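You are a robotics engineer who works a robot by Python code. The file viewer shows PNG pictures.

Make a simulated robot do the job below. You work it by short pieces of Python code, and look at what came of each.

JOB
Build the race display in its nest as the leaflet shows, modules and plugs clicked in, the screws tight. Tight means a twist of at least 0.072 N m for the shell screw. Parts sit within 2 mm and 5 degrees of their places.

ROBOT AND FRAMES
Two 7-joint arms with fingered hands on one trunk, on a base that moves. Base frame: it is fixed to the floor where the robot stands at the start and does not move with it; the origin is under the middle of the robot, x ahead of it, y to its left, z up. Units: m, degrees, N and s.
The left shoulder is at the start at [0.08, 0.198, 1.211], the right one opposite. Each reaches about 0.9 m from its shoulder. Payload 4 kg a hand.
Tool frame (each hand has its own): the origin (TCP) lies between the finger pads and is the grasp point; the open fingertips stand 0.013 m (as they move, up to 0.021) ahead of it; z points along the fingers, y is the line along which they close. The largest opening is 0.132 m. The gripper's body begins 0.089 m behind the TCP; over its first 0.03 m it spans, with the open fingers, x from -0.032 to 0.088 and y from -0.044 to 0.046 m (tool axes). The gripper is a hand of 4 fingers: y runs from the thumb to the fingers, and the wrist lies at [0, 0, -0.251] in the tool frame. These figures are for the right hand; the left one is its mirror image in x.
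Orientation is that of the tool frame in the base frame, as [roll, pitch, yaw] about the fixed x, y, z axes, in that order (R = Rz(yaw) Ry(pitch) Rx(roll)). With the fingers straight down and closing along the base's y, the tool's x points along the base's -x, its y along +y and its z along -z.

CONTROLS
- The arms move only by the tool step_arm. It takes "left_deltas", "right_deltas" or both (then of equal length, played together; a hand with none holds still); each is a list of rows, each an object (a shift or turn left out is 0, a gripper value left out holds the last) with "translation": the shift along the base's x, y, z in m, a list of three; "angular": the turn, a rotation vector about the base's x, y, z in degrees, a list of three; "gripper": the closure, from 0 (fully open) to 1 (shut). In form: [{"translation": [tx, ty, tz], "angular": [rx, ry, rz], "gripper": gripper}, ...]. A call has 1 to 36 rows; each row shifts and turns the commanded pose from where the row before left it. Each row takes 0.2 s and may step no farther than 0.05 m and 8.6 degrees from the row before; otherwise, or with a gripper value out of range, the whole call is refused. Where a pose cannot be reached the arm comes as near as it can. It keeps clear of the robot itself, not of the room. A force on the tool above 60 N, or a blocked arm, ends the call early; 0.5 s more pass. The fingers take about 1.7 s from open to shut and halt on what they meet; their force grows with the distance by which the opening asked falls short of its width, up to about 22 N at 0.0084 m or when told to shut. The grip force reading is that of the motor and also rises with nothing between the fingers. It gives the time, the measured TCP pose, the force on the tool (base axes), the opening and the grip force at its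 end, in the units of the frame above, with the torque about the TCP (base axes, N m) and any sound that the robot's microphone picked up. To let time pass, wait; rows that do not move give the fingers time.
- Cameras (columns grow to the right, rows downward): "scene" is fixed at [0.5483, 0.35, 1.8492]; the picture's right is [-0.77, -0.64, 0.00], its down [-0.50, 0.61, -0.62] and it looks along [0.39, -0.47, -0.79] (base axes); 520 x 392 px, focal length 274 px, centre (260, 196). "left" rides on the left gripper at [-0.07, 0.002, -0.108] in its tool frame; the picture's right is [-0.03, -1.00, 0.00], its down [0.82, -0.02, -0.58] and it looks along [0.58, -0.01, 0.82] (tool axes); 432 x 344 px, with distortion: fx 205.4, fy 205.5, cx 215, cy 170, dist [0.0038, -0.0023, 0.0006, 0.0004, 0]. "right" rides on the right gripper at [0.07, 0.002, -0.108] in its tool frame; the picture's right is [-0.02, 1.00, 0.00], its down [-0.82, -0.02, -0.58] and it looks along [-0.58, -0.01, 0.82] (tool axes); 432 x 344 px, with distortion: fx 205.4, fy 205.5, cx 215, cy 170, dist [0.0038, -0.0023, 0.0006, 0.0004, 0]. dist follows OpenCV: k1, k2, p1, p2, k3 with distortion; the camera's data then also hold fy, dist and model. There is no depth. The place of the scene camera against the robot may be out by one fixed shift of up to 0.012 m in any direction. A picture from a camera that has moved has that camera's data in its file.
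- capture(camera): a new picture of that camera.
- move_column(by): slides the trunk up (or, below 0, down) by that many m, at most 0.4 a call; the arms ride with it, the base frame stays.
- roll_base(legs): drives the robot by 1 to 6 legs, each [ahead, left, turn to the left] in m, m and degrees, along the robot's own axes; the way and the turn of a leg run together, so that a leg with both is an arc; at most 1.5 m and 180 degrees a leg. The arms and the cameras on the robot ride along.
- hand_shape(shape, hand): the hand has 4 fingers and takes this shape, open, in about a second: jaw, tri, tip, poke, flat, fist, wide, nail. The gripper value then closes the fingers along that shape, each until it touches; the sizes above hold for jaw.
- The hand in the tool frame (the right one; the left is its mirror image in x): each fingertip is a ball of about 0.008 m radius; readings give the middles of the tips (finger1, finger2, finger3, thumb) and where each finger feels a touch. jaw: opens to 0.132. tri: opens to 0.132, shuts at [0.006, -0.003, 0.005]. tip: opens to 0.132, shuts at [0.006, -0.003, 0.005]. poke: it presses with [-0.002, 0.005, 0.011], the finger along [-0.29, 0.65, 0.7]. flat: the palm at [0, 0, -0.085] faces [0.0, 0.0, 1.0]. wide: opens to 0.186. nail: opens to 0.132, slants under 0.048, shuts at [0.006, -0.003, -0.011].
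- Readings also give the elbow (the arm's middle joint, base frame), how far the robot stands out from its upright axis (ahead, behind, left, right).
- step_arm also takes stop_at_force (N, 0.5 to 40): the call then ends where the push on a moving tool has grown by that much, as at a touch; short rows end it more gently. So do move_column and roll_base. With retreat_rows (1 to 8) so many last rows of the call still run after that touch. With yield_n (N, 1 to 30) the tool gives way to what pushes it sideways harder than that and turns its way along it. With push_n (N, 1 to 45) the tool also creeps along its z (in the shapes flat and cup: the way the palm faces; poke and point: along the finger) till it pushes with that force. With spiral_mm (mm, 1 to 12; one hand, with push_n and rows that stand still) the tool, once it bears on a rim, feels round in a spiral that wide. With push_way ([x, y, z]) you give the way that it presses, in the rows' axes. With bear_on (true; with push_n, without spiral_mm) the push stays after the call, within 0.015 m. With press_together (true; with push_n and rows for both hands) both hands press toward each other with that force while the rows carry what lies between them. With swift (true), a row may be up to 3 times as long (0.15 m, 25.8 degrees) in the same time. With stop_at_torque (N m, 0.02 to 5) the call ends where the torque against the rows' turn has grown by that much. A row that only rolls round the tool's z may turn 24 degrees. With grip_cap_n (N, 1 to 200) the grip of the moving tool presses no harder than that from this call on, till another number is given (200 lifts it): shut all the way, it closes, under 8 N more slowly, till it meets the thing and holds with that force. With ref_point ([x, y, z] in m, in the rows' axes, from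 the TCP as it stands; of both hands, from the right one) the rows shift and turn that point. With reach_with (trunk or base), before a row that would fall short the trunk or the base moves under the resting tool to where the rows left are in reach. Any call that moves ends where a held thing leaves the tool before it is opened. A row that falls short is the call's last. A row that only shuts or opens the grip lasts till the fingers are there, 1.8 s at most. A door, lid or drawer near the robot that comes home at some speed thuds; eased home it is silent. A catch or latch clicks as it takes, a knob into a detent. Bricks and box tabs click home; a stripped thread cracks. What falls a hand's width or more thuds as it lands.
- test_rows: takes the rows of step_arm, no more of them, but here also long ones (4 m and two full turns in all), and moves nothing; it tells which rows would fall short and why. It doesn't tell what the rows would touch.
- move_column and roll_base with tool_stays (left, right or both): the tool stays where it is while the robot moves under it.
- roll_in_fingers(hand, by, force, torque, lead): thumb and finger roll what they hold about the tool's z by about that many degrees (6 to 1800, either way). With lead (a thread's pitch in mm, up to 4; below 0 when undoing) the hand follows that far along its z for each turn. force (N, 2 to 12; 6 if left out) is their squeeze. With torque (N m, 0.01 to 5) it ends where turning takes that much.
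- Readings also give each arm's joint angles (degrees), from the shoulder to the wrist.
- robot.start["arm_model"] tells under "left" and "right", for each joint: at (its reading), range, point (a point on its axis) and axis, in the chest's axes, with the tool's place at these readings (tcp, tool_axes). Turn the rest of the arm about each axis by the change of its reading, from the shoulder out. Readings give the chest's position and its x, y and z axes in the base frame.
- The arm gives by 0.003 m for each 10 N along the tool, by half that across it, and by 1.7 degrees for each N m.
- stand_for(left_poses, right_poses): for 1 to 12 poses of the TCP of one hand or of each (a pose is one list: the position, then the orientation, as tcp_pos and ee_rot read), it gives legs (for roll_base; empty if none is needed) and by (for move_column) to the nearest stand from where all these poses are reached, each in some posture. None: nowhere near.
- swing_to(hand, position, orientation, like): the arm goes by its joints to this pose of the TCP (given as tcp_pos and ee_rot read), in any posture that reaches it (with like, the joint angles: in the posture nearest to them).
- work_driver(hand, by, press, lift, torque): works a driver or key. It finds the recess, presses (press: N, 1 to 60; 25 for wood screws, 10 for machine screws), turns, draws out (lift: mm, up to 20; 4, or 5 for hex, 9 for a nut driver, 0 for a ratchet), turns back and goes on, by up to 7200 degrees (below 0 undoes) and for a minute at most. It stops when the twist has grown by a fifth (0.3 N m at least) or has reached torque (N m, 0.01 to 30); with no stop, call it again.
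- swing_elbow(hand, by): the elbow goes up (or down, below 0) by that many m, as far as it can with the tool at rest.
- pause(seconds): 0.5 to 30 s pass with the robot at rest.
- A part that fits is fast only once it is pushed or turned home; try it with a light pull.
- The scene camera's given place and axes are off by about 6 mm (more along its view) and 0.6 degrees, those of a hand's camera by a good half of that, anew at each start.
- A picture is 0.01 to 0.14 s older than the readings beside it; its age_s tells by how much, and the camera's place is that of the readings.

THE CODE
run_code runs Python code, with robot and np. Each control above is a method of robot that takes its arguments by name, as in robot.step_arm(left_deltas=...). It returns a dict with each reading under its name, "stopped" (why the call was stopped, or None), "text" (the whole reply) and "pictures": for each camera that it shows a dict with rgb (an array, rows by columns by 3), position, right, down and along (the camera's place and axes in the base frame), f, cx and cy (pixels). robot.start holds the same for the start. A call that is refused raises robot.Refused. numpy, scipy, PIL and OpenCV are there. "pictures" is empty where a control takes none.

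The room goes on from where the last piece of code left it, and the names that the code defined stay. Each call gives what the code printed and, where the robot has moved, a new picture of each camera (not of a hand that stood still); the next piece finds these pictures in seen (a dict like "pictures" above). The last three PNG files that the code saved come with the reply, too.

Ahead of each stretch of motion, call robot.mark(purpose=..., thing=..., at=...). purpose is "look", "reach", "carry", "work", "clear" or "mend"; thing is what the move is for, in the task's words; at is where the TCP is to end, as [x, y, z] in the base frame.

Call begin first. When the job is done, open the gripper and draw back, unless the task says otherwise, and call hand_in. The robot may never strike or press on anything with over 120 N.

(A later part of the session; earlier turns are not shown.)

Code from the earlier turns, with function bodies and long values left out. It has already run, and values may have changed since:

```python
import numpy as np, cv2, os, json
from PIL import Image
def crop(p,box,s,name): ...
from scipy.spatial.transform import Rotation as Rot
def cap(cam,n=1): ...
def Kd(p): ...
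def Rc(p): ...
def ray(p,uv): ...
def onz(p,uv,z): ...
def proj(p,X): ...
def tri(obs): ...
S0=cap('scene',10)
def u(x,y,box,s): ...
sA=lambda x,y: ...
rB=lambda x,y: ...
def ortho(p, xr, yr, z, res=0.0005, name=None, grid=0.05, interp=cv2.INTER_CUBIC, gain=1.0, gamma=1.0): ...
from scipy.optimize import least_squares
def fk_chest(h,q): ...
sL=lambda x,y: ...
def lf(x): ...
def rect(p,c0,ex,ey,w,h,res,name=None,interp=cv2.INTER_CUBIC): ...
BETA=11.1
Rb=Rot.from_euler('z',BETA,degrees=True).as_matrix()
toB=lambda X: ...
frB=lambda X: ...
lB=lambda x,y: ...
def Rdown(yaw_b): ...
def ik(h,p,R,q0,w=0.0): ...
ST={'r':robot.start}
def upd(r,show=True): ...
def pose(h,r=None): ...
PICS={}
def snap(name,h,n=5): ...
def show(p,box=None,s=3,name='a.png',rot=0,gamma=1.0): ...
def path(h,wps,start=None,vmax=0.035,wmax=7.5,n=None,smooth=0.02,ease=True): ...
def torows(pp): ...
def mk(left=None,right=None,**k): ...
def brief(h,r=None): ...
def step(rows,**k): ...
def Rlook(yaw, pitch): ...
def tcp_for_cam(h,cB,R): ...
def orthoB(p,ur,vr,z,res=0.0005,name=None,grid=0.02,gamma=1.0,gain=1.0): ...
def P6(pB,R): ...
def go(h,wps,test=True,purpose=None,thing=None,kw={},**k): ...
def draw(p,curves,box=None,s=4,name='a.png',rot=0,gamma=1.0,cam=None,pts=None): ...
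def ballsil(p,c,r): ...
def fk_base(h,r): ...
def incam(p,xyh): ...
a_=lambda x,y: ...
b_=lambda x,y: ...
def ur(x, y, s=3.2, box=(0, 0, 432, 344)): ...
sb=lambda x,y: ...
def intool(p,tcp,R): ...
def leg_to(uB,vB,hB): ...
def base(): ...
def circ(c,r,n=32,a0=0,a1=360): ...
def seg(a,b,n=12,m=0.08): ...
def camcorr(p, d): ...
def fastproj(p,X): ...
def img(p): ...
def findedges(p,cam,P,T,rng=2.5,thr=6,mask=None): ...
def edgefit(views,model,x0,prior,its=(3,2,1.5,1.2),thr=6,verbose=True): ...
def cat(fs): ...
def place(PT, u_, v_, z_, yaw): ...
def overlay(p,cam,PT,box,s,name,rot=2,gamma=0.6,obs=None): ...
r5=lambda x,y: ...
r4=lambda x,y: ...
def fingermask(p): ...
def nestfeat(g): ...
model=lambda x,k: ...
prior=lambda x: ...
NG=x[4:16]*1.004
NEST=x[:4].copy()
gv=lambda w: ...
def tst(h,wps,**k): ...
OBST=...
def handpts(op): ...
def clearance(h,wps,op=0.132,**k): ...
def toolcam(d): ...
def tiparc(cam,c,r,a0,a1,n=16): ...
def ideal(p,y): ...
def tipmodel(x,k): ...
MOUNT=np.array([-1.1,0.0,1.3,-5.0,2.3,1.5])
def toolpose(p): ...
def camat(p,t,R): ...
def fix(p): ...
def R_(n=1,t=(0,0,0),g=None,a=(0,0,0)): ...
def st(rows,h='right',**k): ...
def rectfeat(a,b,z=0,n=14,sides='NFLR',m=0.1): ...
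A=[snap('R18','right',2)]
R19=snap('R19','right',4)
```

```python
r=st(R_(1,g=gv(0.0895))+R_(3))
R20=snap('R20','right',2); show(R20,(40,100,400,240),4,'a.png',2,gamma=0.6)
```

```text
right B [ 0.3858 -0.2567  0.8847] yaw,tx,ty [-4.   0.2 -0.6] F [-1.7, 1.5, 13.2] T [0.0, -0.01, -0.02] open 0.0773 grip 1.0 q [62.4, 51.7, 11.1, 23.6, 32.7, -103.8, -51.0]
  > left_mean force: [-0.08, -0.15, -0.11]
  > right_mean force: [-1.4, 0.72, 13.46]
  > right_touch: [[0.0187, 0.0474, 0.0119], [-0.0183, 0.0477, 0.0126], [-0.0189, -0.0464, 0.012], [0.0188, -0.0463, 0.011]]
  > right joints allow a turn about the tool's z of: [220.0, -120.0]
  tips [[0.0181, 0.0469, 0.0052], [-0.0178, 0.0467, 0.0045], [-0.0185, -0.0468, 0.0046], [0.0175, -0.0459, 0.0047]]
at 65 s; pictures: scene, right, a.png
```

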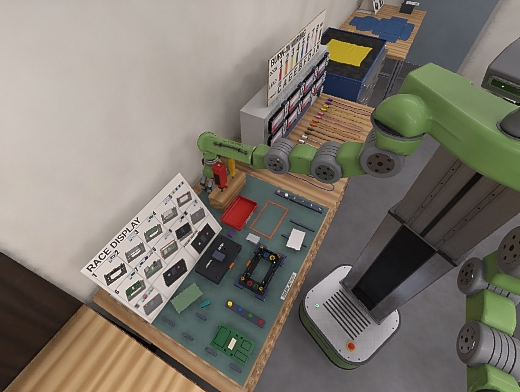

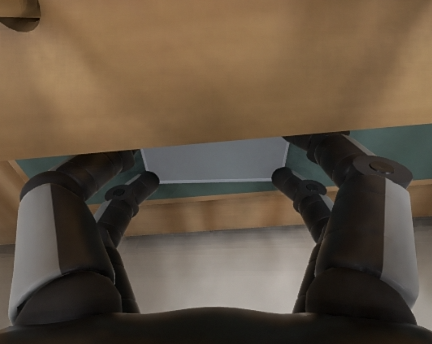

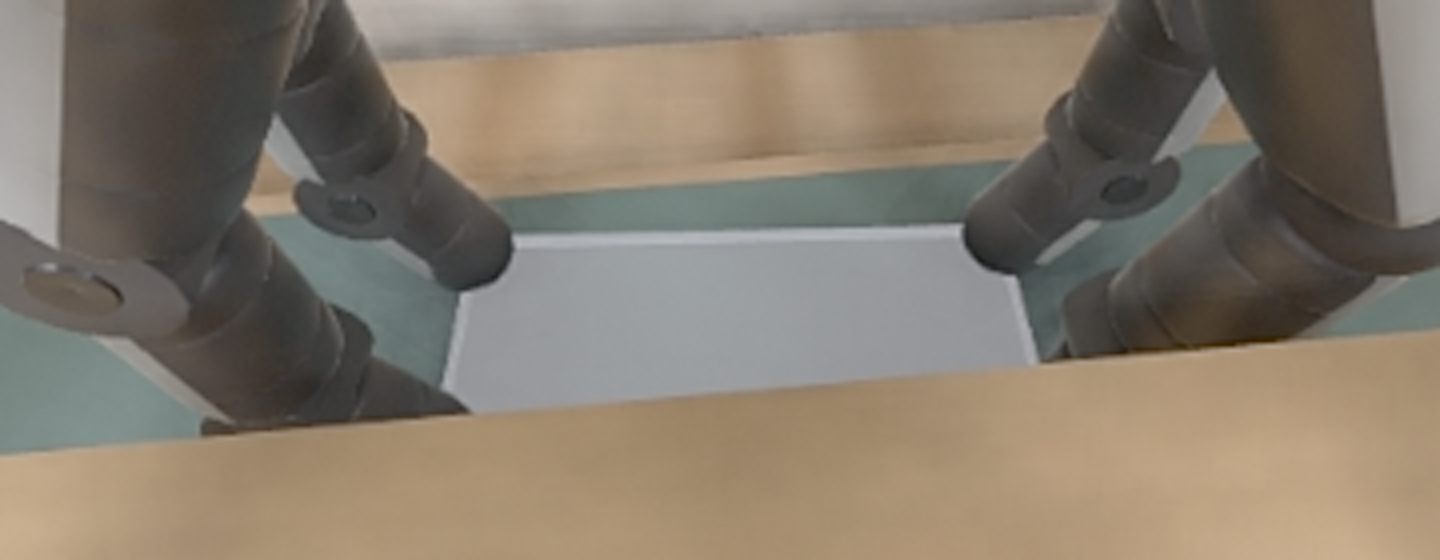

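```python
r=st(R_(1,g=1.0)+R_(3),grip_cap_n=12)
if r['right_opening']>0.066:
    robot.mark(purpose='carry',thing='lens',at=[float(x) for x in frB([0.384,-0.2567,0.891])])
    r=st(R_(3,(0,0,0.0035))+R_(2))
R21=snap('R21','right',1); show(R21,(40,100,400,240),4,'a.png',2,gamma=0.6)
```

```text
right B [ 0.3858 -0.2566  0.8847] yaw,tx,ty [-4.   0.2 -0.6] F [-0.1, 1.8, 13.3] T [-0.03, 0.07, -0.04] open 0.0751 grip 12.6 q [62.4, 51.8, 11.0, 23.5, 32.8, -103.8, -51.0]
  > left_mean force: [-0.01, -0.12, -0.1]
  > right_mean force: [-0.4, 1.56, 13.89]
  > right_touch: [[0.0178, 0.0483, 0.0134], [-0.0168, 0.0475, 0.0136], [-0.0184, -0.0493, 0.013], [0.0167, -0.0475, 0.012]]
  > right joints allow a turn about the tool's z of: [220.0, -120.0]
  tips [[0.0181, 0.0469, 0.0052], [-0.0178, 0.0467, 0.0045], [-0.0185, -0.0468, 0.0046], [0.0184, -0.0451, 0.0047]]
right B [ 0.3826 -0.2584  0.8849] yaw,tx,ty [-4.1  0.1  0.1] F [0.2, -0.4, -0.8] T [-0.01, 0.01, -0.01] open 0.0755 grip 12.5 q [62.6, 49.6, 13.6, 24.3, 33.8, -106.0, -50.1]
  > left_mean force: [-0.29, 0.2, 0.18]
  > right_mean force: [0.25, 0.09, 0.16]
  > right_touch: [[0.0183, 0.0479, 0.0139], [-0.0169, 0.0483, 0.014], [-0.0184, -0.0496, 0.0137], [0.0169, -0.0482, 0.0129]]
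  > right joints allow a turn about the tool's z of: [220.0, -120.0]
  tips [[0.0181, 0.0469, 0.0052], [-0.0178, 0.0467, 0.0045], [-0.0185, -0.0468, 0.0046], [0.0184, -0.0451, 0.0047]]
at 67 s; pictures: scene, a.png
```

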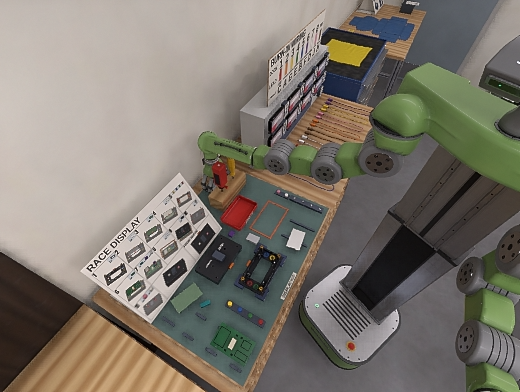

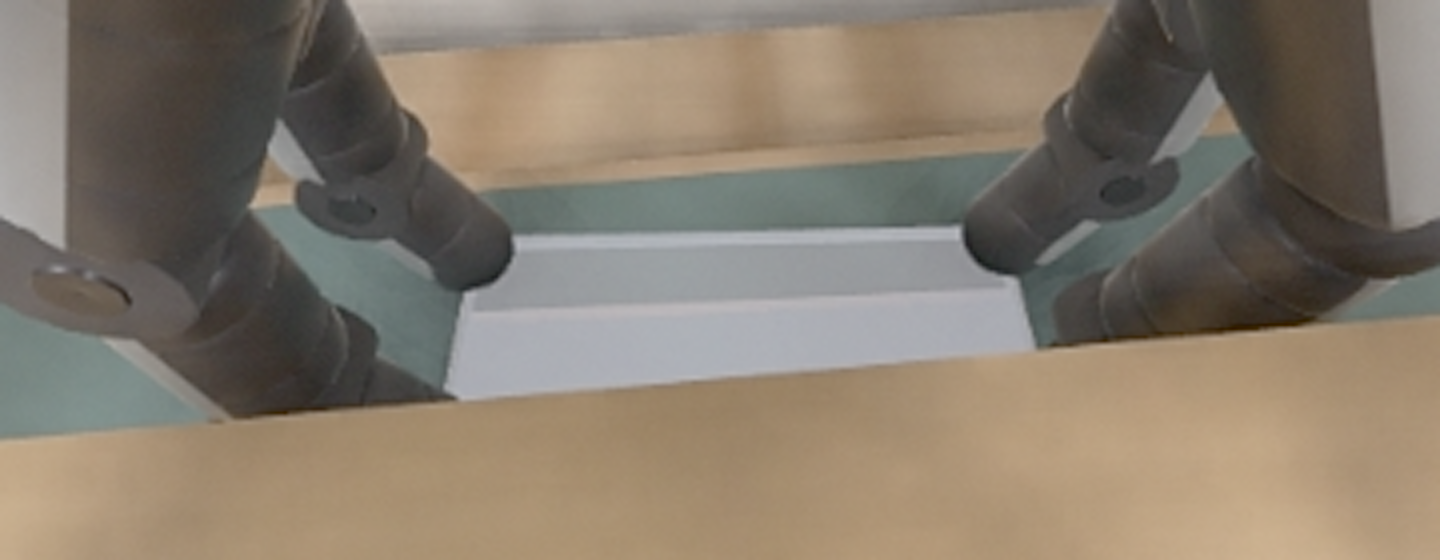

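```python
r=st(R_(2,(0,0,0.003))+R_(3))
A=[snap('R22','right',1)]
if not r['stopped']:
    r=upd(robot.pause(seconds=3.0)); print(r['time'],r['right_opening'],r['right_grip_force'],r['right_fingertips'],r.get('right_touch'))
    A.append(snap('R22b','right',1))
Image.fromarray(np.concatenate([draw(p,[],(60,120,380,220),4.5,None,2,0.6) for p in A])).save('a.png')
```

```text
right B [ 0.3824 -0.2576  0.8932] yaw,tx,ty [-4.1  0.1  0.1] F [0.1, -0.7, -0.6] T [0.01, -0.01, 0.01] open 0.0755 grip 11.6 q [62.5, 48.7, 15.4, 24.6, 34.6, -107.7, -49.2]
  > left_mean force: [0.0, -0.34, 0.01]
  > right_mean force: [0.0, -0.31, -0.49]
  > right_touch: [[0.0181, 0.0483, 0.014], [-0.0166, 0.0481, 0.0135], [-0.0193, -0.0495, 0.014], [0.0168, -0.0486, 0.0128]]
  > right joints allow a turn about the tool's z of: [220.0, -120.0]
  tips [[0.0181, 0.0469, 0.0052], [-0.0178, 0.0467, 0.0045], [-0.0185, -0.0468, 0.0046], [0.0184, -0.0451, 0.0047]]
71.1 0.0755 11.8 [[0.0181, 0.0469, 0.0052], [-0.0178, 0.0467, 0.0045], [-0.0185, -0.0468, 0.0046], [0.0184, -0.0451, 0.0047]] [[0.0184, 0.0473, 0.0137], [-0.0175, 0.0475, 0.0143], [-0.0186, -0.049, 0.0142], [0.0174, -0.0471, 0.0134]]
at 71 s; pictures: scene, right, a.png
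```

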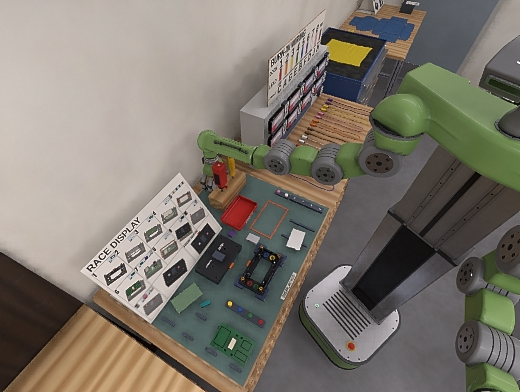

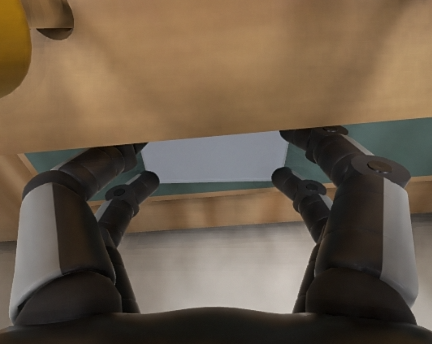

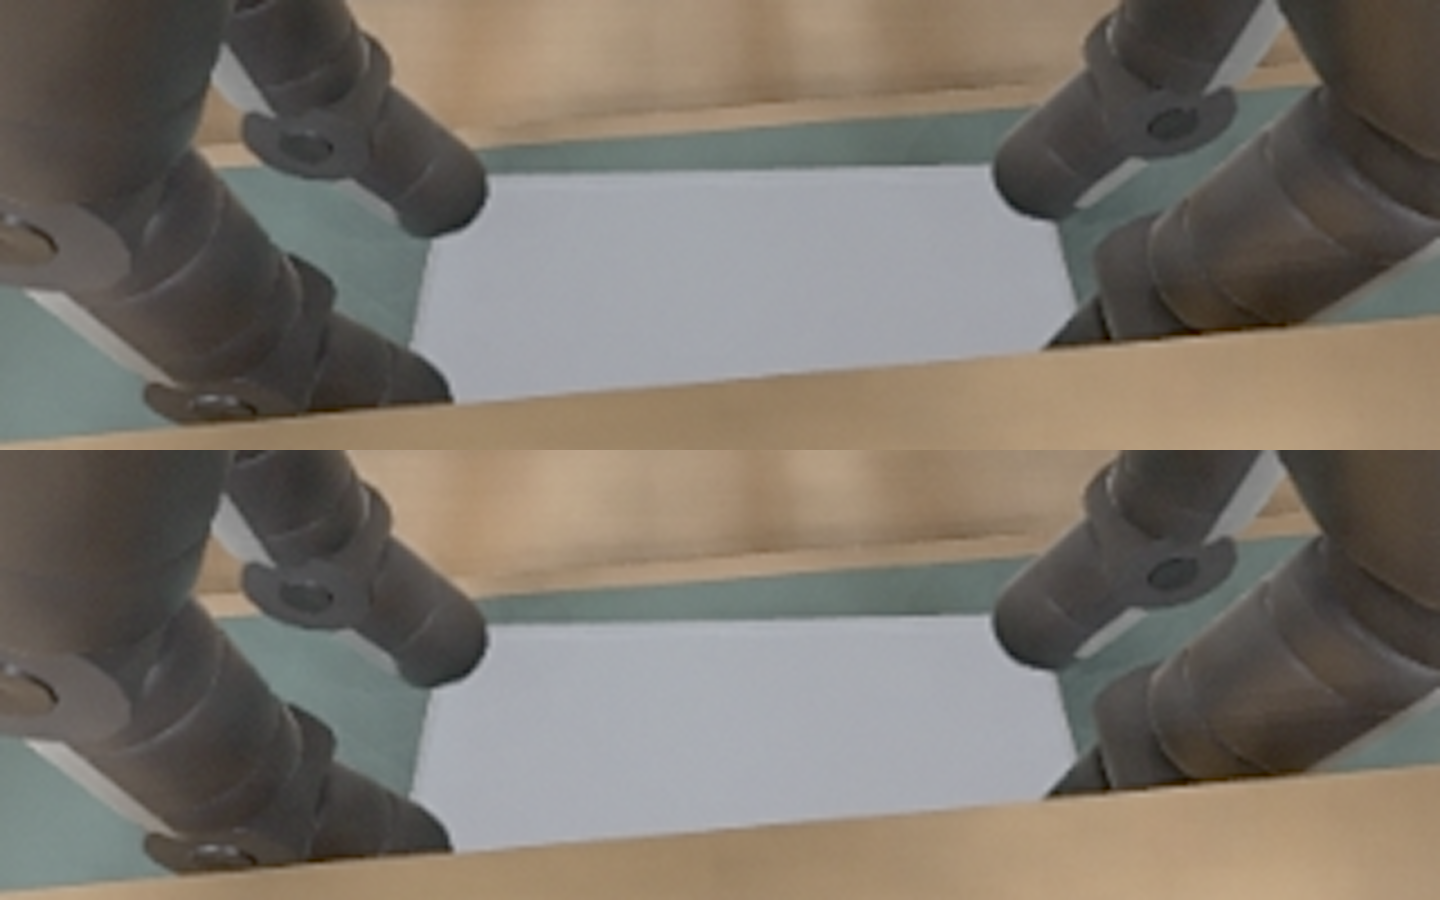

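```python
TC=toolcam(MOUNT)
def tplace(PT,x,y,z,yaw,rx=0,ry=0):  # part-local mm (u,v,up) -> tool frame m; yaw 0: part u along -tool x
    M=np.diag([-1.,1,-1])@Rot.from_euler('xyz',[rx,ry,yaw],degrees=True).as_matrix()
    return PT[0]@M.T/1000+np.array([x,y,z])/1000,PT[1]@M.T
PT=tplace(cat([seg([27,-25,0],[27,25,0],20),seg([-2,48,0],[10,48,0],8),seg([-2,-48,0],[10,-48,0],8)]),1,0,12,0)
for k in ('R20','R21','R22','R22b'):
    E,n,ok=findedges(dict(PICS[k],mask=None),TC,*PT,rng=3); d=((E-fastproj(TC,PT[0]))*n).sum(1)
    print(k,[round(float(np.median(d[s][ok[s]])),2) for s in(slice(0,20),slice(20,28),slice(28,36))],ok.sum())
```

```text
R20 [-0.75, -0.87, 1.07] 36
R21 [-0.99, -0.31, 1.28] 36
R22 [-0.98, -0.32, 1.22] 36
R22b [-0.97, -0.33, 1.23] 36
at 71 s; pictures: none, as the robot has not moved
```

```python
def nestpose(p,feat=None,x0=None,its=(4,2.5,1.5,1.2),verbose=False,rotsig=3,thr=6):
    """camera pose against the nest: returns a camera in the nest's nominal frame"""
    feat=feat or nestfeat(NG); c0=fix(p); PT=place(feat,*NEST)
    cf=lambda x:camcorr(c0,x*1e-3)
    x,sd,obs=edgefit([(p,cf)],lambda x,k:PT,np.zeros(6) if x0 is None else x0,lambda x:np.r_[x[:3]/3,x[3:]/rotsig],its=its,verbose=verbose,thr=thr)
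    return cf(x),x,sd,obs[0],PT
for k in('R5','R6','R7'):
    c,x,sd,o,PT=nestpose(PICS[k]); print(k,Rb.T@x[:3],Rb.T@x[3:],sd)
    PICS[k]['ncam']=c
def orthoN(p,cam,ur_,vr_,z,res=0.1,grid=5,gamma=0.55,gain=1.0,name=None):
    us=np.arange(ur_[1],ur_[0],-res); vs=np.arange(vr_[1],vr_[0],-res); U,V=np.meshgrid(us,vs,indexing='ij')
    P=place((np.c_[U.ravel(),V.ravel(),np.full(U.size,z)],np.zeros((1,3))),*NEST)[0]
    uv=fastproj(cam,P).reshape(U.shape+(2,)).astype(np.float32)
    im=cv2.remap(img(p),uv[...,0],uv[...,1],cv2.INTER_CUBIC); im=(np.clip(im*gain/255,0,1)**gamma*255).astype(np.uint8).copy()
    if grid:
        for a in np.arange(np.ceil(ur_[0]/grid)*grid,ur_[1],grid):
            r_=int(round((ur_[1]-a)/res))
            if a%10==0: cv2.putText(im,'%d'%a,(2,r_+4),0,0.45,(255,255,0),1)
            for b in np.arange(np.ceil(vr_[0]/grid)*grid,vr_[1],grid):
                c_=int(round((vr_[1]-b)/res)); cv2.drawMarker(im,(c_,r_),(255,255,0),cv2.MARKER_CROSS,3 if (a%10 or b%10) else 7,1)
        for b in np.arange(np.ceil(vr_[0]/10)*10,vr_[1],10): cv2.putText(im,'%d'%b,(int(round((vr_[1]-b)/res))-12,14),0,0.45,(255,255,0),1)
    if name: Image.fromarray(im).save(name)
    return im
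a=np.mean([orthoN(PICS[k],PICS[k]['ncam'],(-50,50),(-85,85),14.5,0.115,gain=2.5,gamma=0.8) for k in('R5','R6','R7')],0).astype(np.uint8)
Image.fromarray(a).save('a.png'); print(NEST,NG)
```

```text
R5 [-0.1864 -0.6835  2.523 ] [2.0452 0.5296 1.692 ] [0.3313 0.399  0.1811 1.7288 1.7455 0.7819]
R6 [-0.435  -1.3504  2.5464] [ 1.6777 -0.2504  1.8596] [0.3348 0.3977 0.1794 1.7196 1.7623 0.7946]
R7 [-0.7587 -1.6806  2.5981] [ 1.302  -1.4109  2.5916] [0.3316 0.4034 0.1865 1.7168 1.7596 0.8411]
[  3.2837   3.744  880.3256  -0.1193] [13.     64.      9.4753 36.5    70.5     5.4881 32.7525 60.6974 94.5995  4.7251 23.0347 44.0986]
at 71 s; pictures: a.png
```

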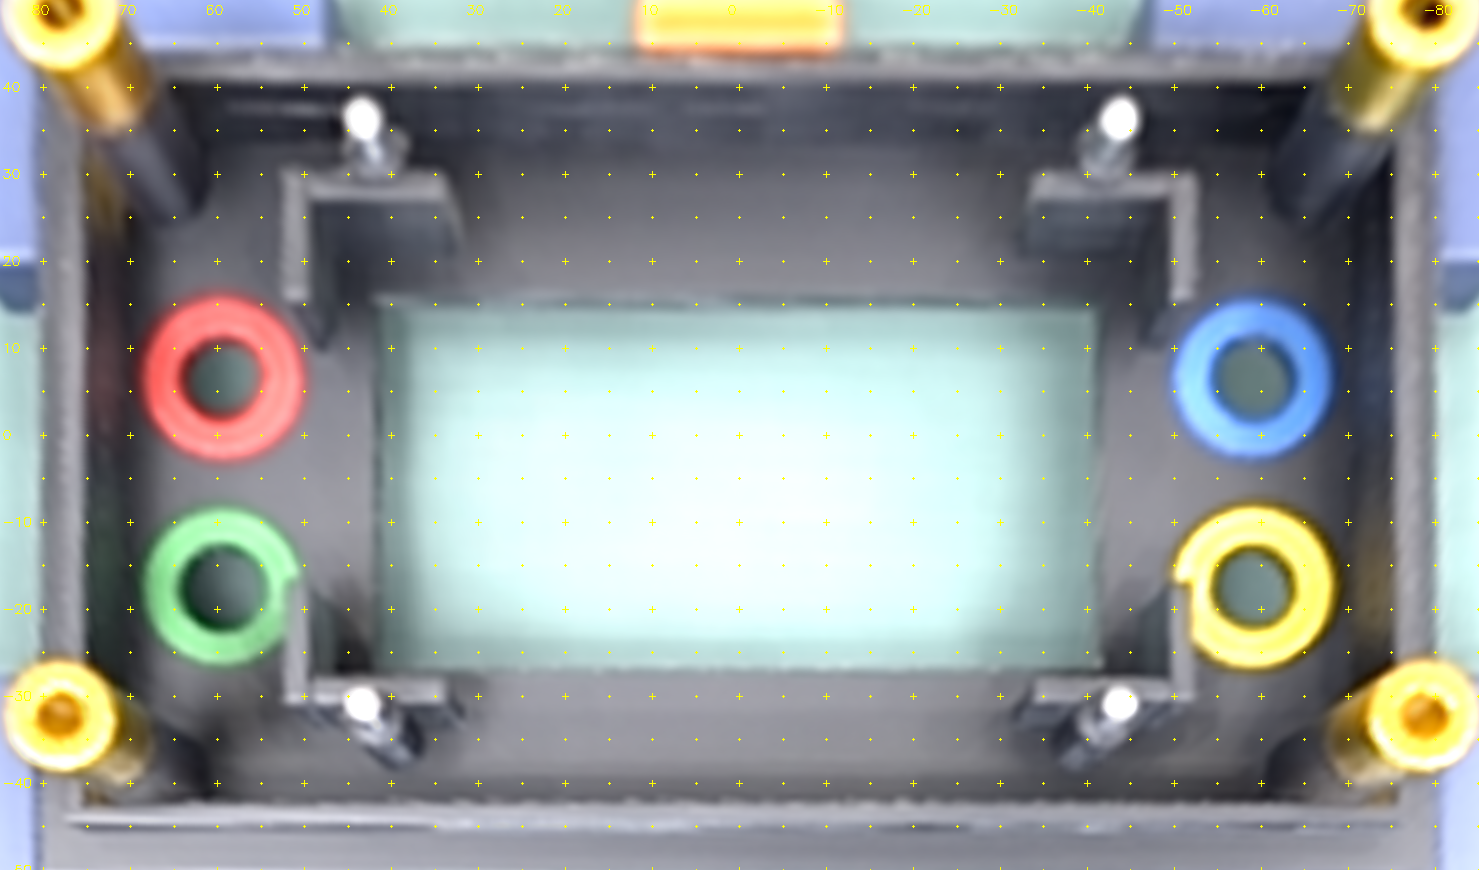

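```python
NEST=np.array([3.6,4.8,877.8,-0.2])
def NB(u_=0,v_=0,z_=0): return place((np.array([[u_,v_,z_]],float),np.zeros((1,3))),*NEST)[0][0]
def handmask(tips,extra=0.0015):
    m=np.zeros((344,432),np.uint8)
    for t in tips:
        s=np.sign(t[1]) if abs(t[1])>1e-4 else 1; y=abs(t[1])
        yd=np.interp(y,[0.006,0.02,0.0467,0.0535,0.064,0.074],[0.028,0.037,0.055,0.060,0.065,0.067]); yp=np.interp(y,[0.006,0.0467,0.064,0.074],[0.046,0.053,0.0555,0.055])
        J=np.array([[t[0],s*0.036,-0.088,0.0125],[t[0],s*yp,-0.051,0.0135],[t[0],s*yd,-0.019,0.0115],[t[0],t[1],t[2],0.0088]])
        for a,b in zip(J[:-1],J[1:]):
            for w in np.linspace(0,1,8):
                c=a*(1-w)+b*w; q=fastproj(TC,ballsil(TC,c[:3],c[3]+extra))
                if np.abs(q).max()<3000: cv2.fillPoly(m,[np.round(q).astype(np.int32)],1)
    m[303:]=1
    return m>0
def snapr(name,n=5):
    p=snap(name,'right',n); p['tips']=np.array(ST['r']['right_fingertips']); p['mask']=handmask(p['tips']); return p
wps=[(frB([0.383,-0.2575,1.0]),Rdown(-4)),(frB([0.378,-0.256,1.14]),Rlook(-3,0)),(frB([0.32,-0.24,1.155]),Rlook(-2,14)),(frB([0.245,-0.20,1.152]),Rlook(0,28)),(frB([0.13,-0.09,1.04]),Rlook(0,18)),(frB([0.02,-0.005,0.965]),Rlook(0,2)),(NB(0,0,50),Rdown(-0.2))]
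print(clearance('right',wps,0.076,vmax=0.028,wmax=5,smooth=0.025))
r=go('right',wps,purpose='carry',thing='lens',vmax=0.028,wmax=5,smooth=0.025)
R23=snapr('R23',8)
c,x,sd,o,PT=nestpose(R23,verbose=True); print(Rb.T@x[:3],Rb.T@x[3:],sd)
overlay(R23,c,PT,(40,20,400,260),4,'a.png',obs=o);
```

```text
{'red': 4, 'yellow': 9, 'block': 13, 'wall': 45, 'rack': 124, 'leaflet': 106}
STOPPED: stopped in row 21 (right hand): the held thing left the tool; the commanded pose is now the measured one
right B [ 0.1925 -0.1504  1.1031] yaw,tx,ty [ -0.1  -0.2 -23.9] F [0.6, 0.5, -0.2] T [-0.02, 0.02, 0.0] open 0.0283 grip 0.0 q [41.4, -30.5, 96.4, 66.1, 45.1, -141.5, -16.5]
  > right joints allow a turn about the tool's z of: [180.0, -170.0]
  > heard: thud
  > stopped in row 21 (right hand): the held thing left the tool; the commanded pose is now the measured one
view 0 n 1 / 304 med px 0.24
[-1.2256 -1.6328 -0.0526] [-0.4856  0.3563  0.2539] [2.7898 1.9458 2.9993 2.9226 2.9831 2.9834]
at 77 s; pictures: scene, right, a.png
```

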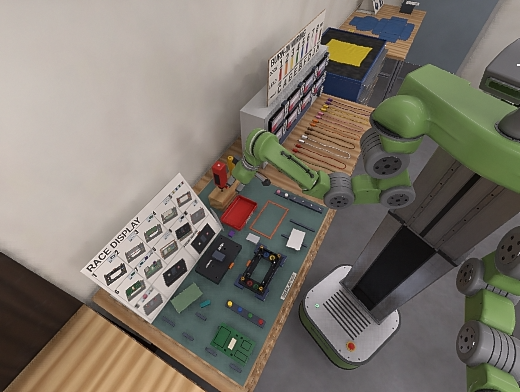

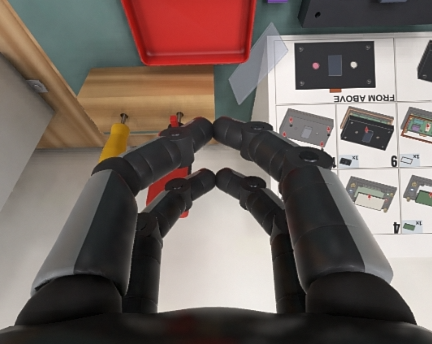

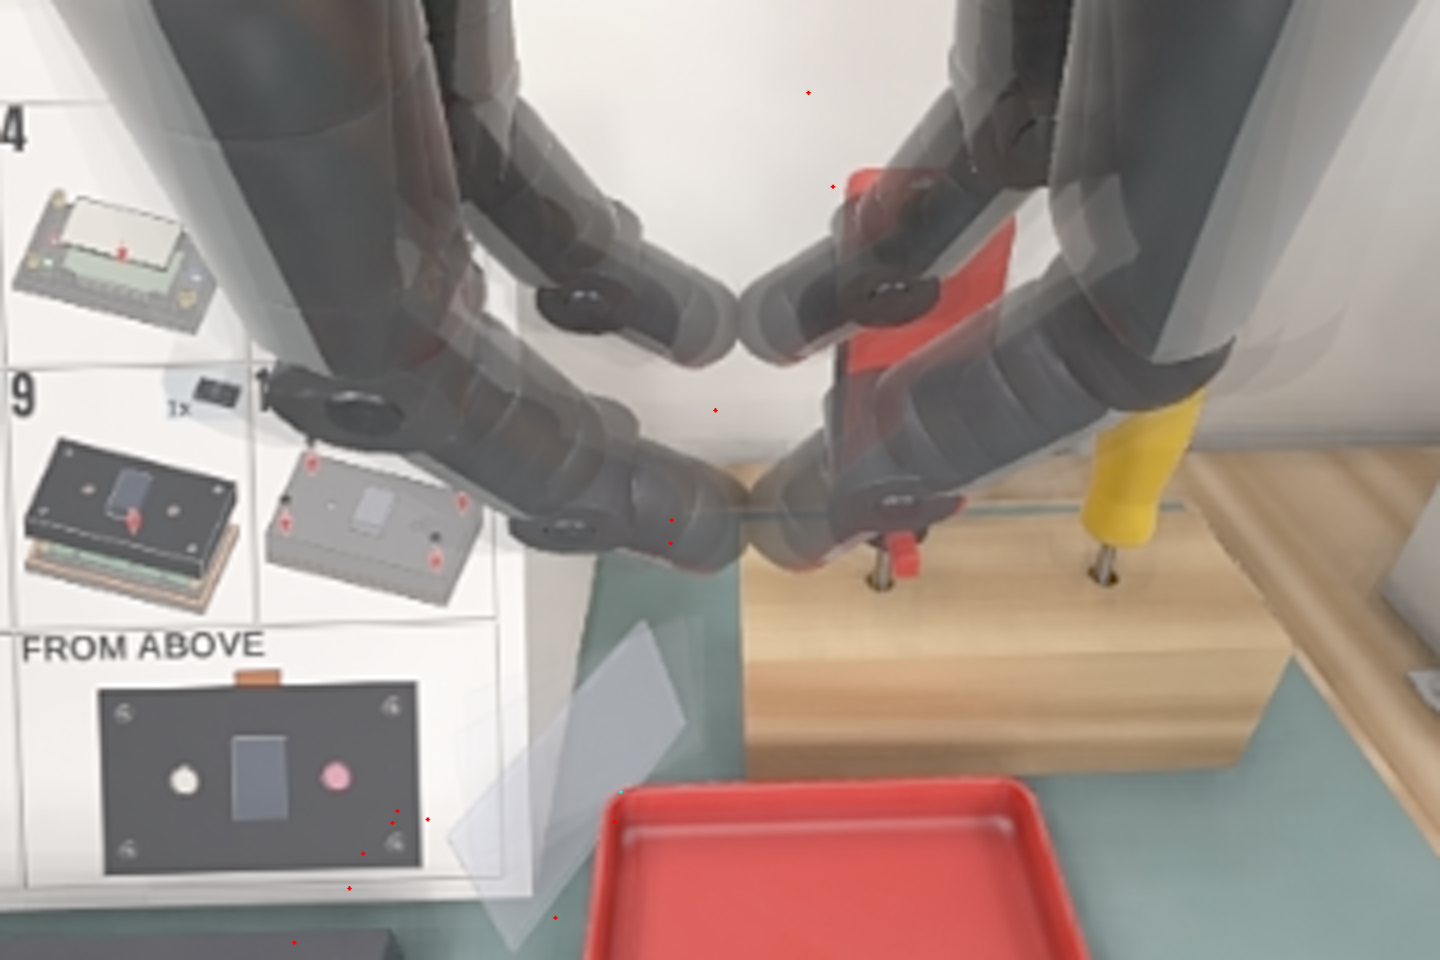

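```python
R24=snap('R24','right',8); S7=snap('S7','scene',8)
show(R24,(190,0,330,140),8,'a.png',2,gamma=0.8); show(S7,(195,185,265,255),15,'b.png'); show(S0,(195,185,265,255),15,'c.png')
```

```text
at 77 s; pictures: a.png, b.png, c.png
```

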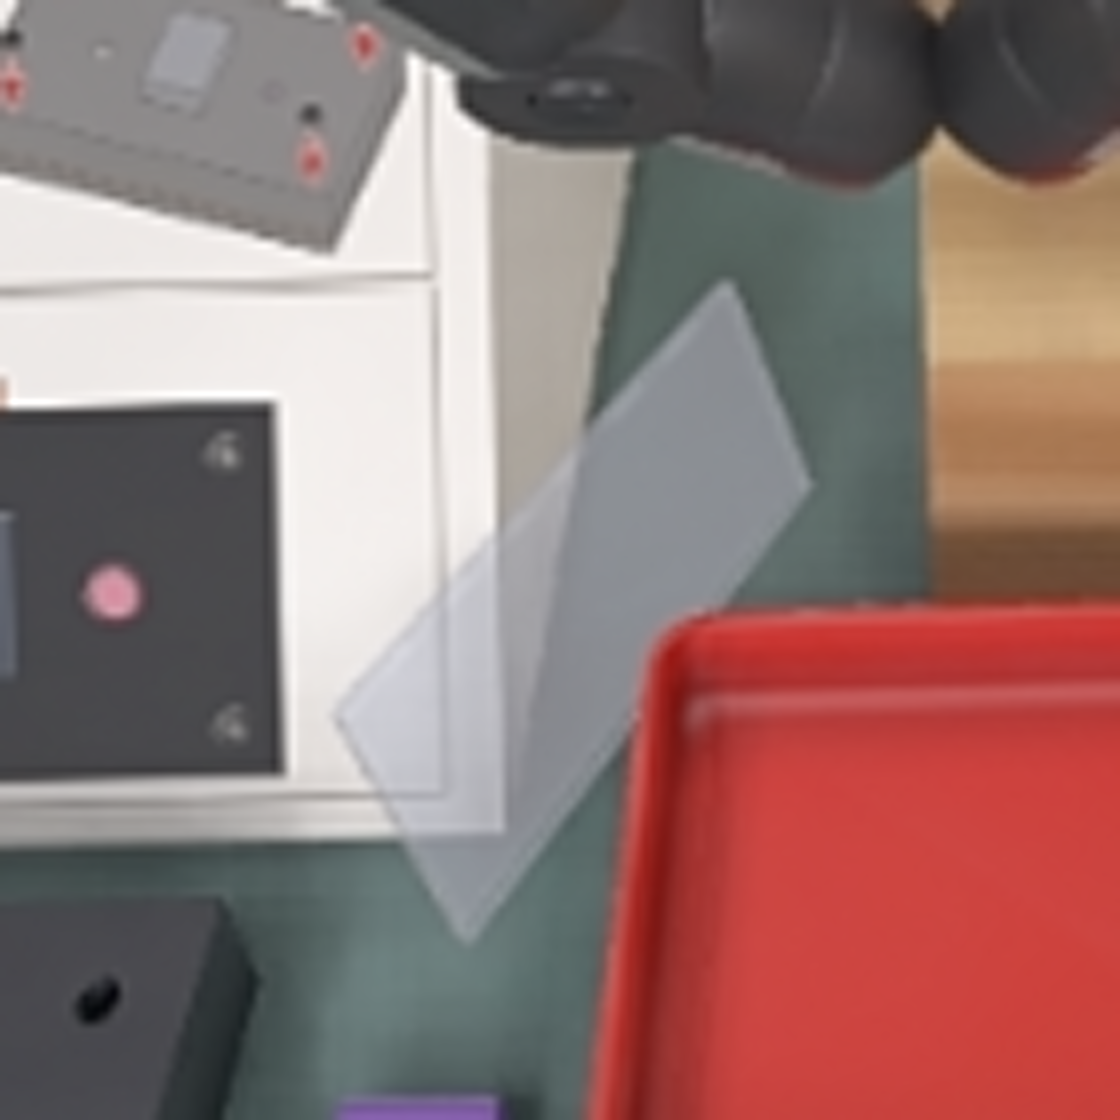

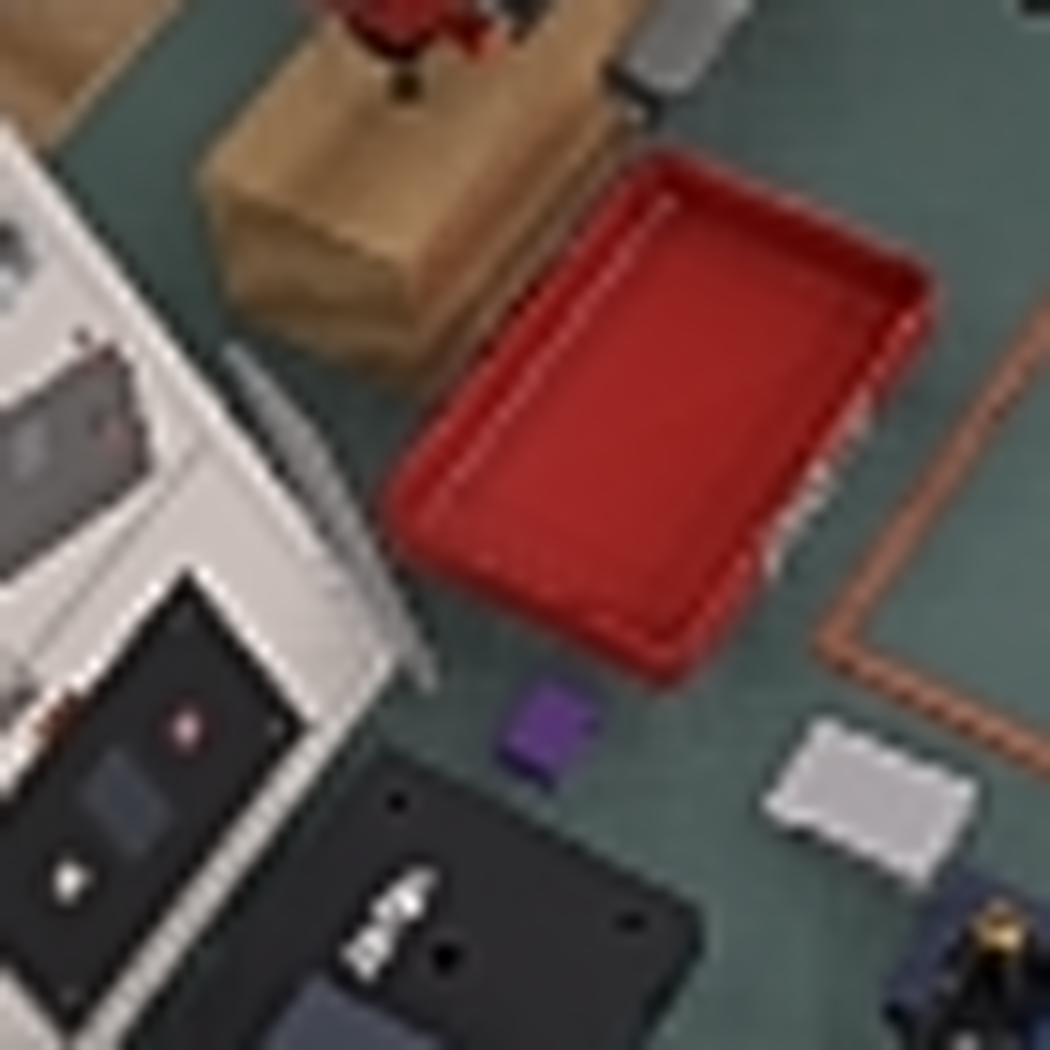

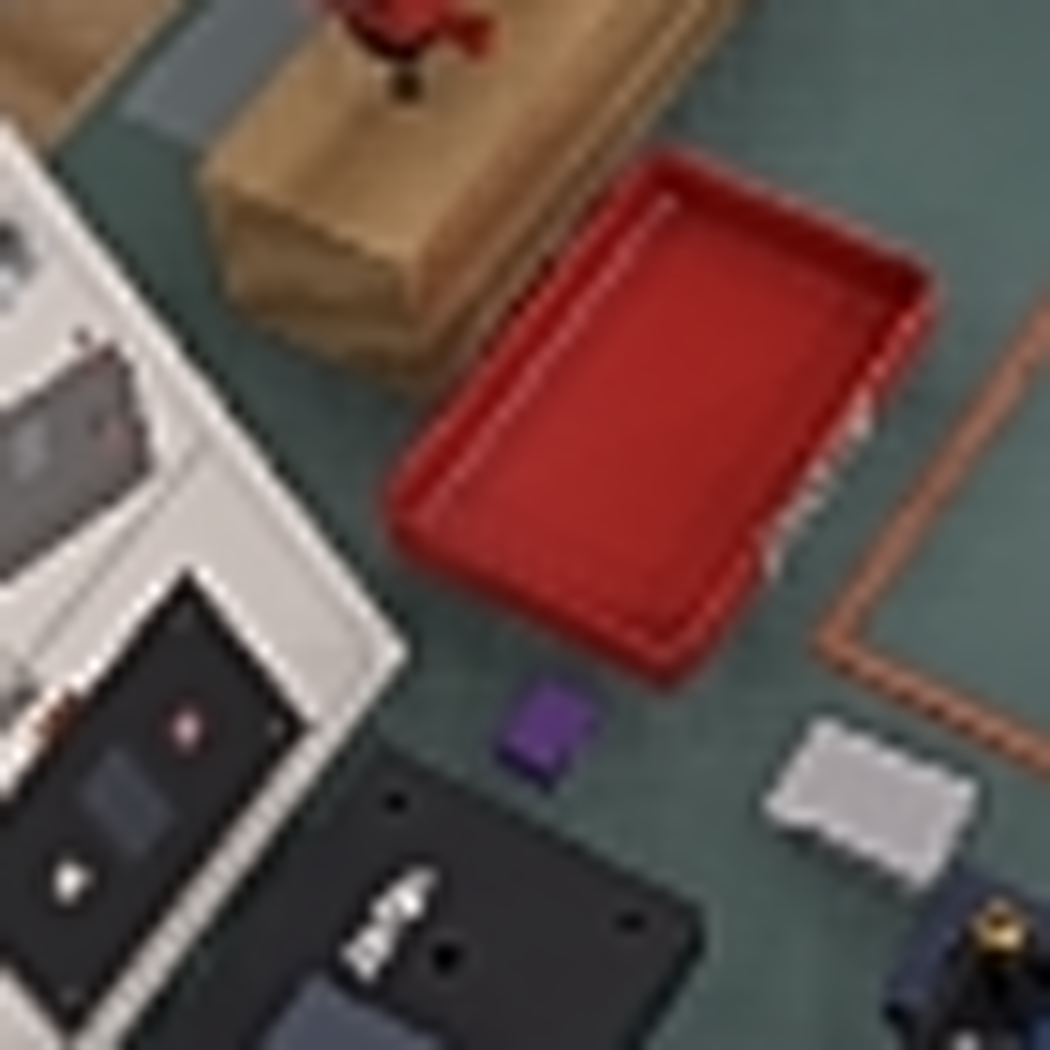

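```python
c24=fix(R24); q=lambda x,y:ur(x,y,8,(190,0,330,140))
cor=np.array([q(468,943),q(812,485),q(728,280),q(335,715)])  # bottom near, bottom far, top far, top near
def lenspts(x):
    R=Rb@Rot.from_euler('ZX',[x[3],x[4]],degrees=True).as_matrix()@Rot.from_euler('z',x[5],degrees=True).as_matrix()
    return frB(x[:3]/1000)+np.array([[-48,-27,0],[48,-27,0],[48,27,0],[-48,27,0]])/1000@R.T,R
sq=lambda x,y:u(x,y,(195,185),15)
def f(x):
    P,_=lenspts(x); return np.r_[(fastproj(c24,P)-cor).ravel(),(P[:2,2]-0.871)*500]
r_=least_squares(f,[260,-100,895,-30,60,0]); print(r_.x,r_.fun); P,RL=lenspts(r_.x); print(toB(P)*1000)
print(fastproj(S7,P),sq(432,690),sq(232,348))
print('leaflet corner',toB(onz(c24,[q(505,835)],0.873))*1000)
print('tray',toB(onz(c24,[q(665,630),q(590,1110)],0.895))*1000)
```

```text
[262.2801 -94.3711 896.904  -33.8194  72.2418   0.5983] [-0.1004  0.1377  0.1586 -0.2549  0.0768 -0.1588 -0.0852  0.0853 -0.1427  0.3346]
[[ 217.97    -74.7821  870.7145]
 [ 297.8923 -127.9565  871.6692]
 [ 306.5901 -113.9602  923.0934]
 [ 226.6679  -60.7857  922.1388]]
[[222.9227 230.9013]
 [214.1502 213.7032]
 [208.8505 208.3014]
 [217.739  225.9641]] [223.3333 230.5333] [210.     207.7333]
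leaflet corner [232.8788 -78.1489 873.    ]
tray [[ 254.5701 -104.9106  895.    ]
 [ 186.174  -101.763   895.    ]]
at 77 s; pictures: none, as the robot has not moved
```

```python
def handpts(op,ztip=0.005):
    y=op/2+0.008; S=[]
    yd=np.interp(y,[0.008,0.02,0.0467,0.0535,0.064,0.074],[0.026,0.036,0.055,0.060,0.065,0.067]); yp=np.interp(y,[0.008,0.0467,0.064,0.074],[0.042,0.053,0.0555,0.055])
    zd=np.interp(y,[0.008,0.0467,0.074],[-0.011,-0.017,-0.02]); zp=np.interp(y,[0.008,0.0467,0.074],[-0.044,-0.05,-0.052])
    for sx in(-1,1):
        for sy in(-1,1):
            J=np.array([[sx*.018,sy*0.036,-0.088,0.013],[sx*.018,sy*yp,zp,0.0135],[sx*.018,sy*yd,zd,0.0115],[sx*.018,sy*y,ztip,0.0088]])
            for a,b in zip(J[:-1],J[1:]):
                for w in np.linspace(0,1,4): S.append(a*(1-w)+b*w)
            S.append([sx*0.022,sy*0.034,-0.10,0.012]); S.append([sx*0.022,sy*0.034,-0.13,0.012])
    S+=[[0.08,0.002,-0.114,0.016],[0.055,0,-0.12,0.008],[-0.042,0,-0.12,0.013],[0,0,-0.17,0.038],[0,0,-0.21,0.04],[0,0,-0.251,0.05]]
    return np.array(S)
OBST.update({'red':([0.283,-0.229,0.965],[0.328,-0.186,1.10]),'block':([0.270,-0.345,0.86],[0.342,-0.152,0.942]),'backshell':([0.115,-0.036,0.86],[0.22,0.142,0.901]),'tray':([0.165,-0.254,0.86],[0.262,-0.100,0.897]),'mat':([-0.12,-0.4,0.8],[0.42,0.35,0.869])})
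def clr(p,R,op,skip=()):
    S=handpts(op); Q=toB(p+S[:,:3]@R.T); out={}
    for n,(lo,hi) in OBST.items():
        if n in skip: continue
        out[n]=(np.linalg.norm(np.maximum(np.maximum(np.array(lo)-Q,Q-np.array(hi)),0),axis=1)-S[:,3]).min()
    a=(Q[:,0]-0.233)*0.484+(Q[:,2]-0.873)*0.875; n_=-(Q[:,0]-0.233)*0.875+(Q[:,2]-0.873)*0.484
    out['leaflet']=(np.sqrt(n_**2+np.maximum(np.maximum(-a,a-0.305),0)**2+np.maximum(np.maximum(-0.078-Q[:,1],Q[:,1]-0.34),0)**2)-S[:,3]).min()
    return out
def clearance(h,wps,op=0.132,lim=40,skip=(),**k):
    out={}
    for p,R,g in path(h,wps,n=80,**k)[1]:
        for n,v in clr(p,R,op,skip).items(): out[n]=min(out.get(n,9),v)
    return {k:round(float(v)*1000) for k,v in out.items() if v*1000<lim}
def Rh(yaw=0,pitch=0,roll=0):  # roll>0: the hand's top leans to its own right (-v at yaw 0)
    return Rot.from_euler('z',BETA+yaw,degrees=True).as_matrix()@Rot.from_euler('x',roll,degrees=True).as_matrix()@Rot.from_euler('y',-pitch,degrees=True).as_matrix()@Rot.from_euler('xyz',[180,0,180],degrees=True).as_matrix()
Pp=frB([0.2325,-0.0677,0.9145])
for yw,pt,rl in[(-25,0,0),(-28,0,-12),(-30,5,-12),(-34,10,-18),(-28,10,-10),(-25,5,-8)]:
    R=Rh(yw,pt,rl); t=Pp-R@[-0.018,0,0.005]
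    print(yw,pt,rl,{k:round(v*1000) for k,v in clr(t,R,0.016).items() if v<0.03},np.degrees(np.arccos(abs(R[:,1]@RL[:,2]))).round(1))
```

```text
-25 0 0 {'backshell': 5, 'tray': 16, 'leaflet': 5} 19.8
-28 0 -12 {'backshell': 1, 'tray': 19, 'leaflet': -1} 8.0
-30 5 -12 {'backshell': -2, 'tray': 19, 'leaflet': -1} 6.8
-34 10 -18 {'backshell': -6, 'tray': 21, 'mat': 26, 'leaflet': -4} 0.3
-28 10 -10 {'backshell': -4, 'tray': 19, 'mat': 28, 'leaflet': 2} 9.6
-25 5 -8 {'backshell': 0, 'tray': 18, 'leaflet': 3} 13.0
at 77 s; pictures: none, as the robot has not moved
```

```python
Rp=Rh(-23,2,0); tp=Pp-Rp@[-0.018,0,0.005]
wps=[(frB([0.195,-0.085,1.0]),Rh(-15,10,0),gv(0.018)),(tp+Rb@[-0.004,0,0.036],Rp)]
print(clearance('right',wps,0.018))
r=go('right',wps,purpose='mend',thing='lens',kw=dict(grip_cap_n=200)); print(r['right_fingertips'])
R25=snapr('R25',6); show(R25,None,3.2,'a.png',2,gamma=0.8)
```

```text
{'backshell': 39, 'leaflet': 27}
right B [ 0.214  -0.0619  0.9551] yaw,tx,ty [-23.   -1.   -1.6] F [0.2, 0.4, -0.3] T [0.0, 0.03, 0.03] open 0.0172 grip 0.0 q [36.7, 0.8, 75.5, 29.2, 46.5, -131.7, 8.9]
  > right joints allow a turn about the tool's z of: [170.0, -200.0]
[[0.0174, 0.0166, 0.0049], [-0.0175, 0.0171, 0.0048], [-0.0182, -0.0175, 0.005], [0.0181, -0.0171, 0.0062]]
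at 79 s; pictures: scene, right, a.png
```

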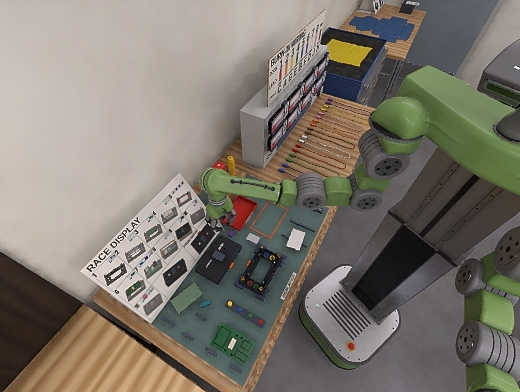

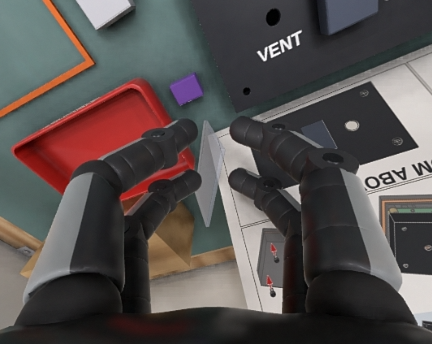

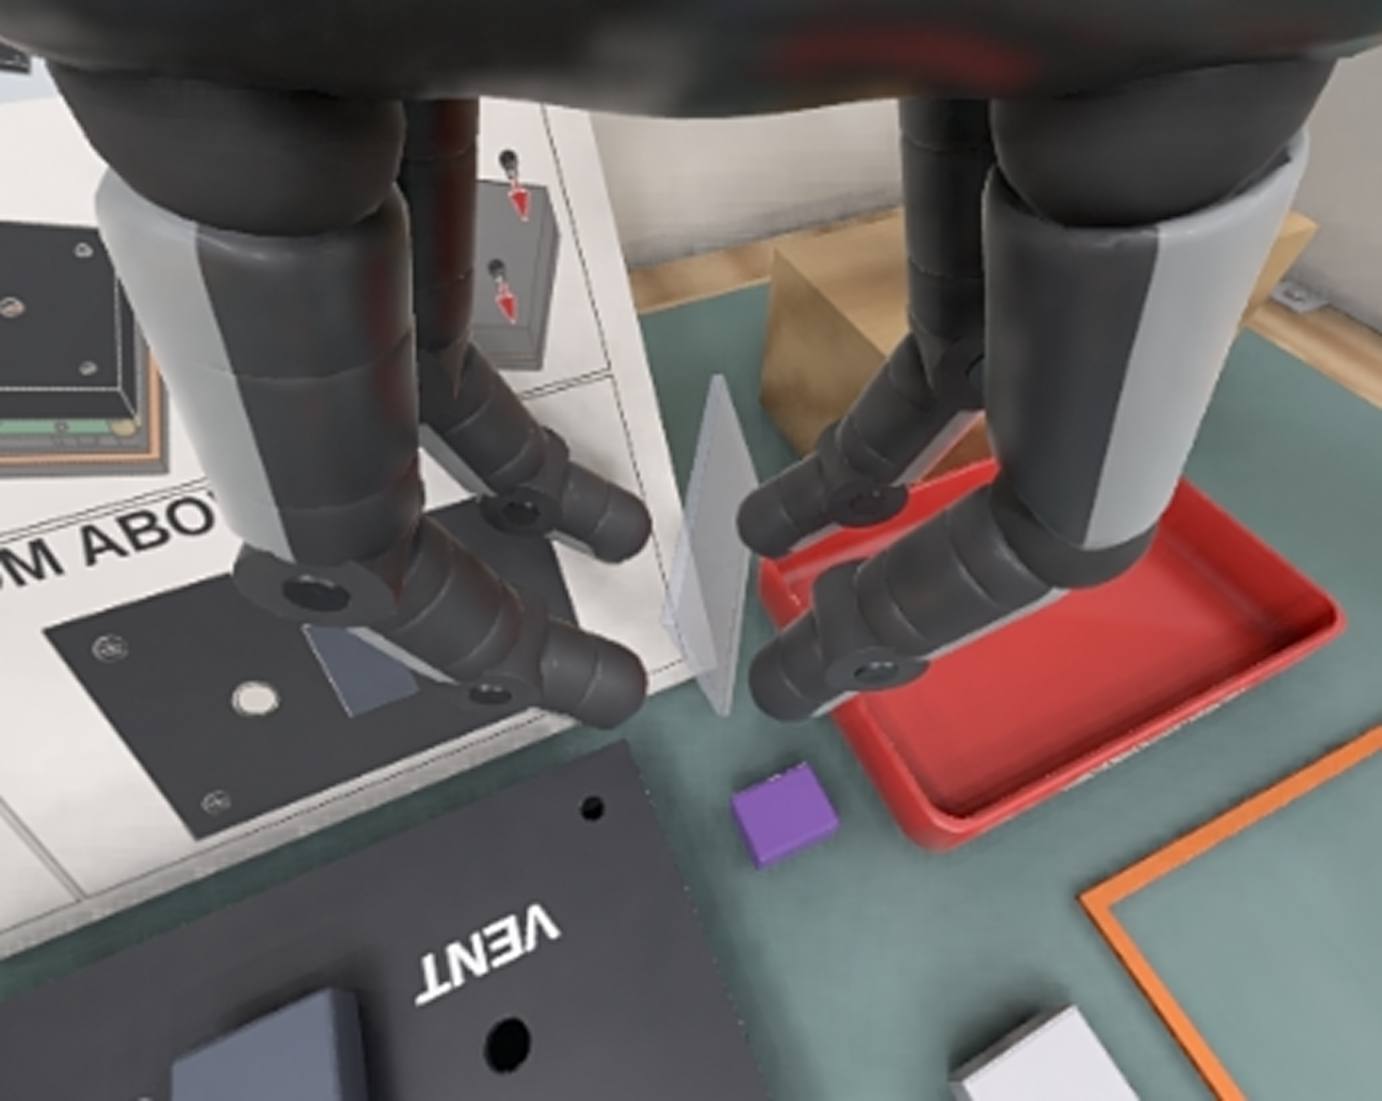

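```python
c25=fix(R25); show(R25,(175,100,255,240),9,'a.png',2,gamma=1.0)
for n,a,b in[('bot near',(468,943),(723,716)),('top far',(728,280),(718,374)),('top near',(335,715),(664,617)),('shell corner',(218,898),(627,740)),('shell hole',(97,1000),(592,808)),('leaf corner',(505,835),(715,672))]:
    X,e=tri([(c24,q(*a)),(c25,ur(*b))]); print(n,toB(X)*1000,e)
print(toB(toolpose(R25)[0]))
```

```text
bot near [219.6074 -73.6862 866.5889] [array([ 0., -0.]), array([0., 0.])]
top far [ 309.6022 -113.6724  919.7547] [array([-0.03, -0.12]), array([0.09, 0.16])]
top near [228.4296 -59.8583 920.041 ] [array([-0.05,  0.57]), array([-0.29, -0.7 ])]
shell corner [213.0961 -41.863  897.1379] [array([ 0.12, -0.42]), array([0.12, 0.52])]
shell hole [201.0897 -28.1422 895.636 ] [array([ 0.08, -0.19]), array([0.04, 0.25])]
leaf corner [233.6987 -77.3671 869.5739] [array([ 0.11, -0.67]), array([0.23, 0.73])]
[ 0.2139 -0.0613  0.9548]
at 79 s; pictures: a.png
```

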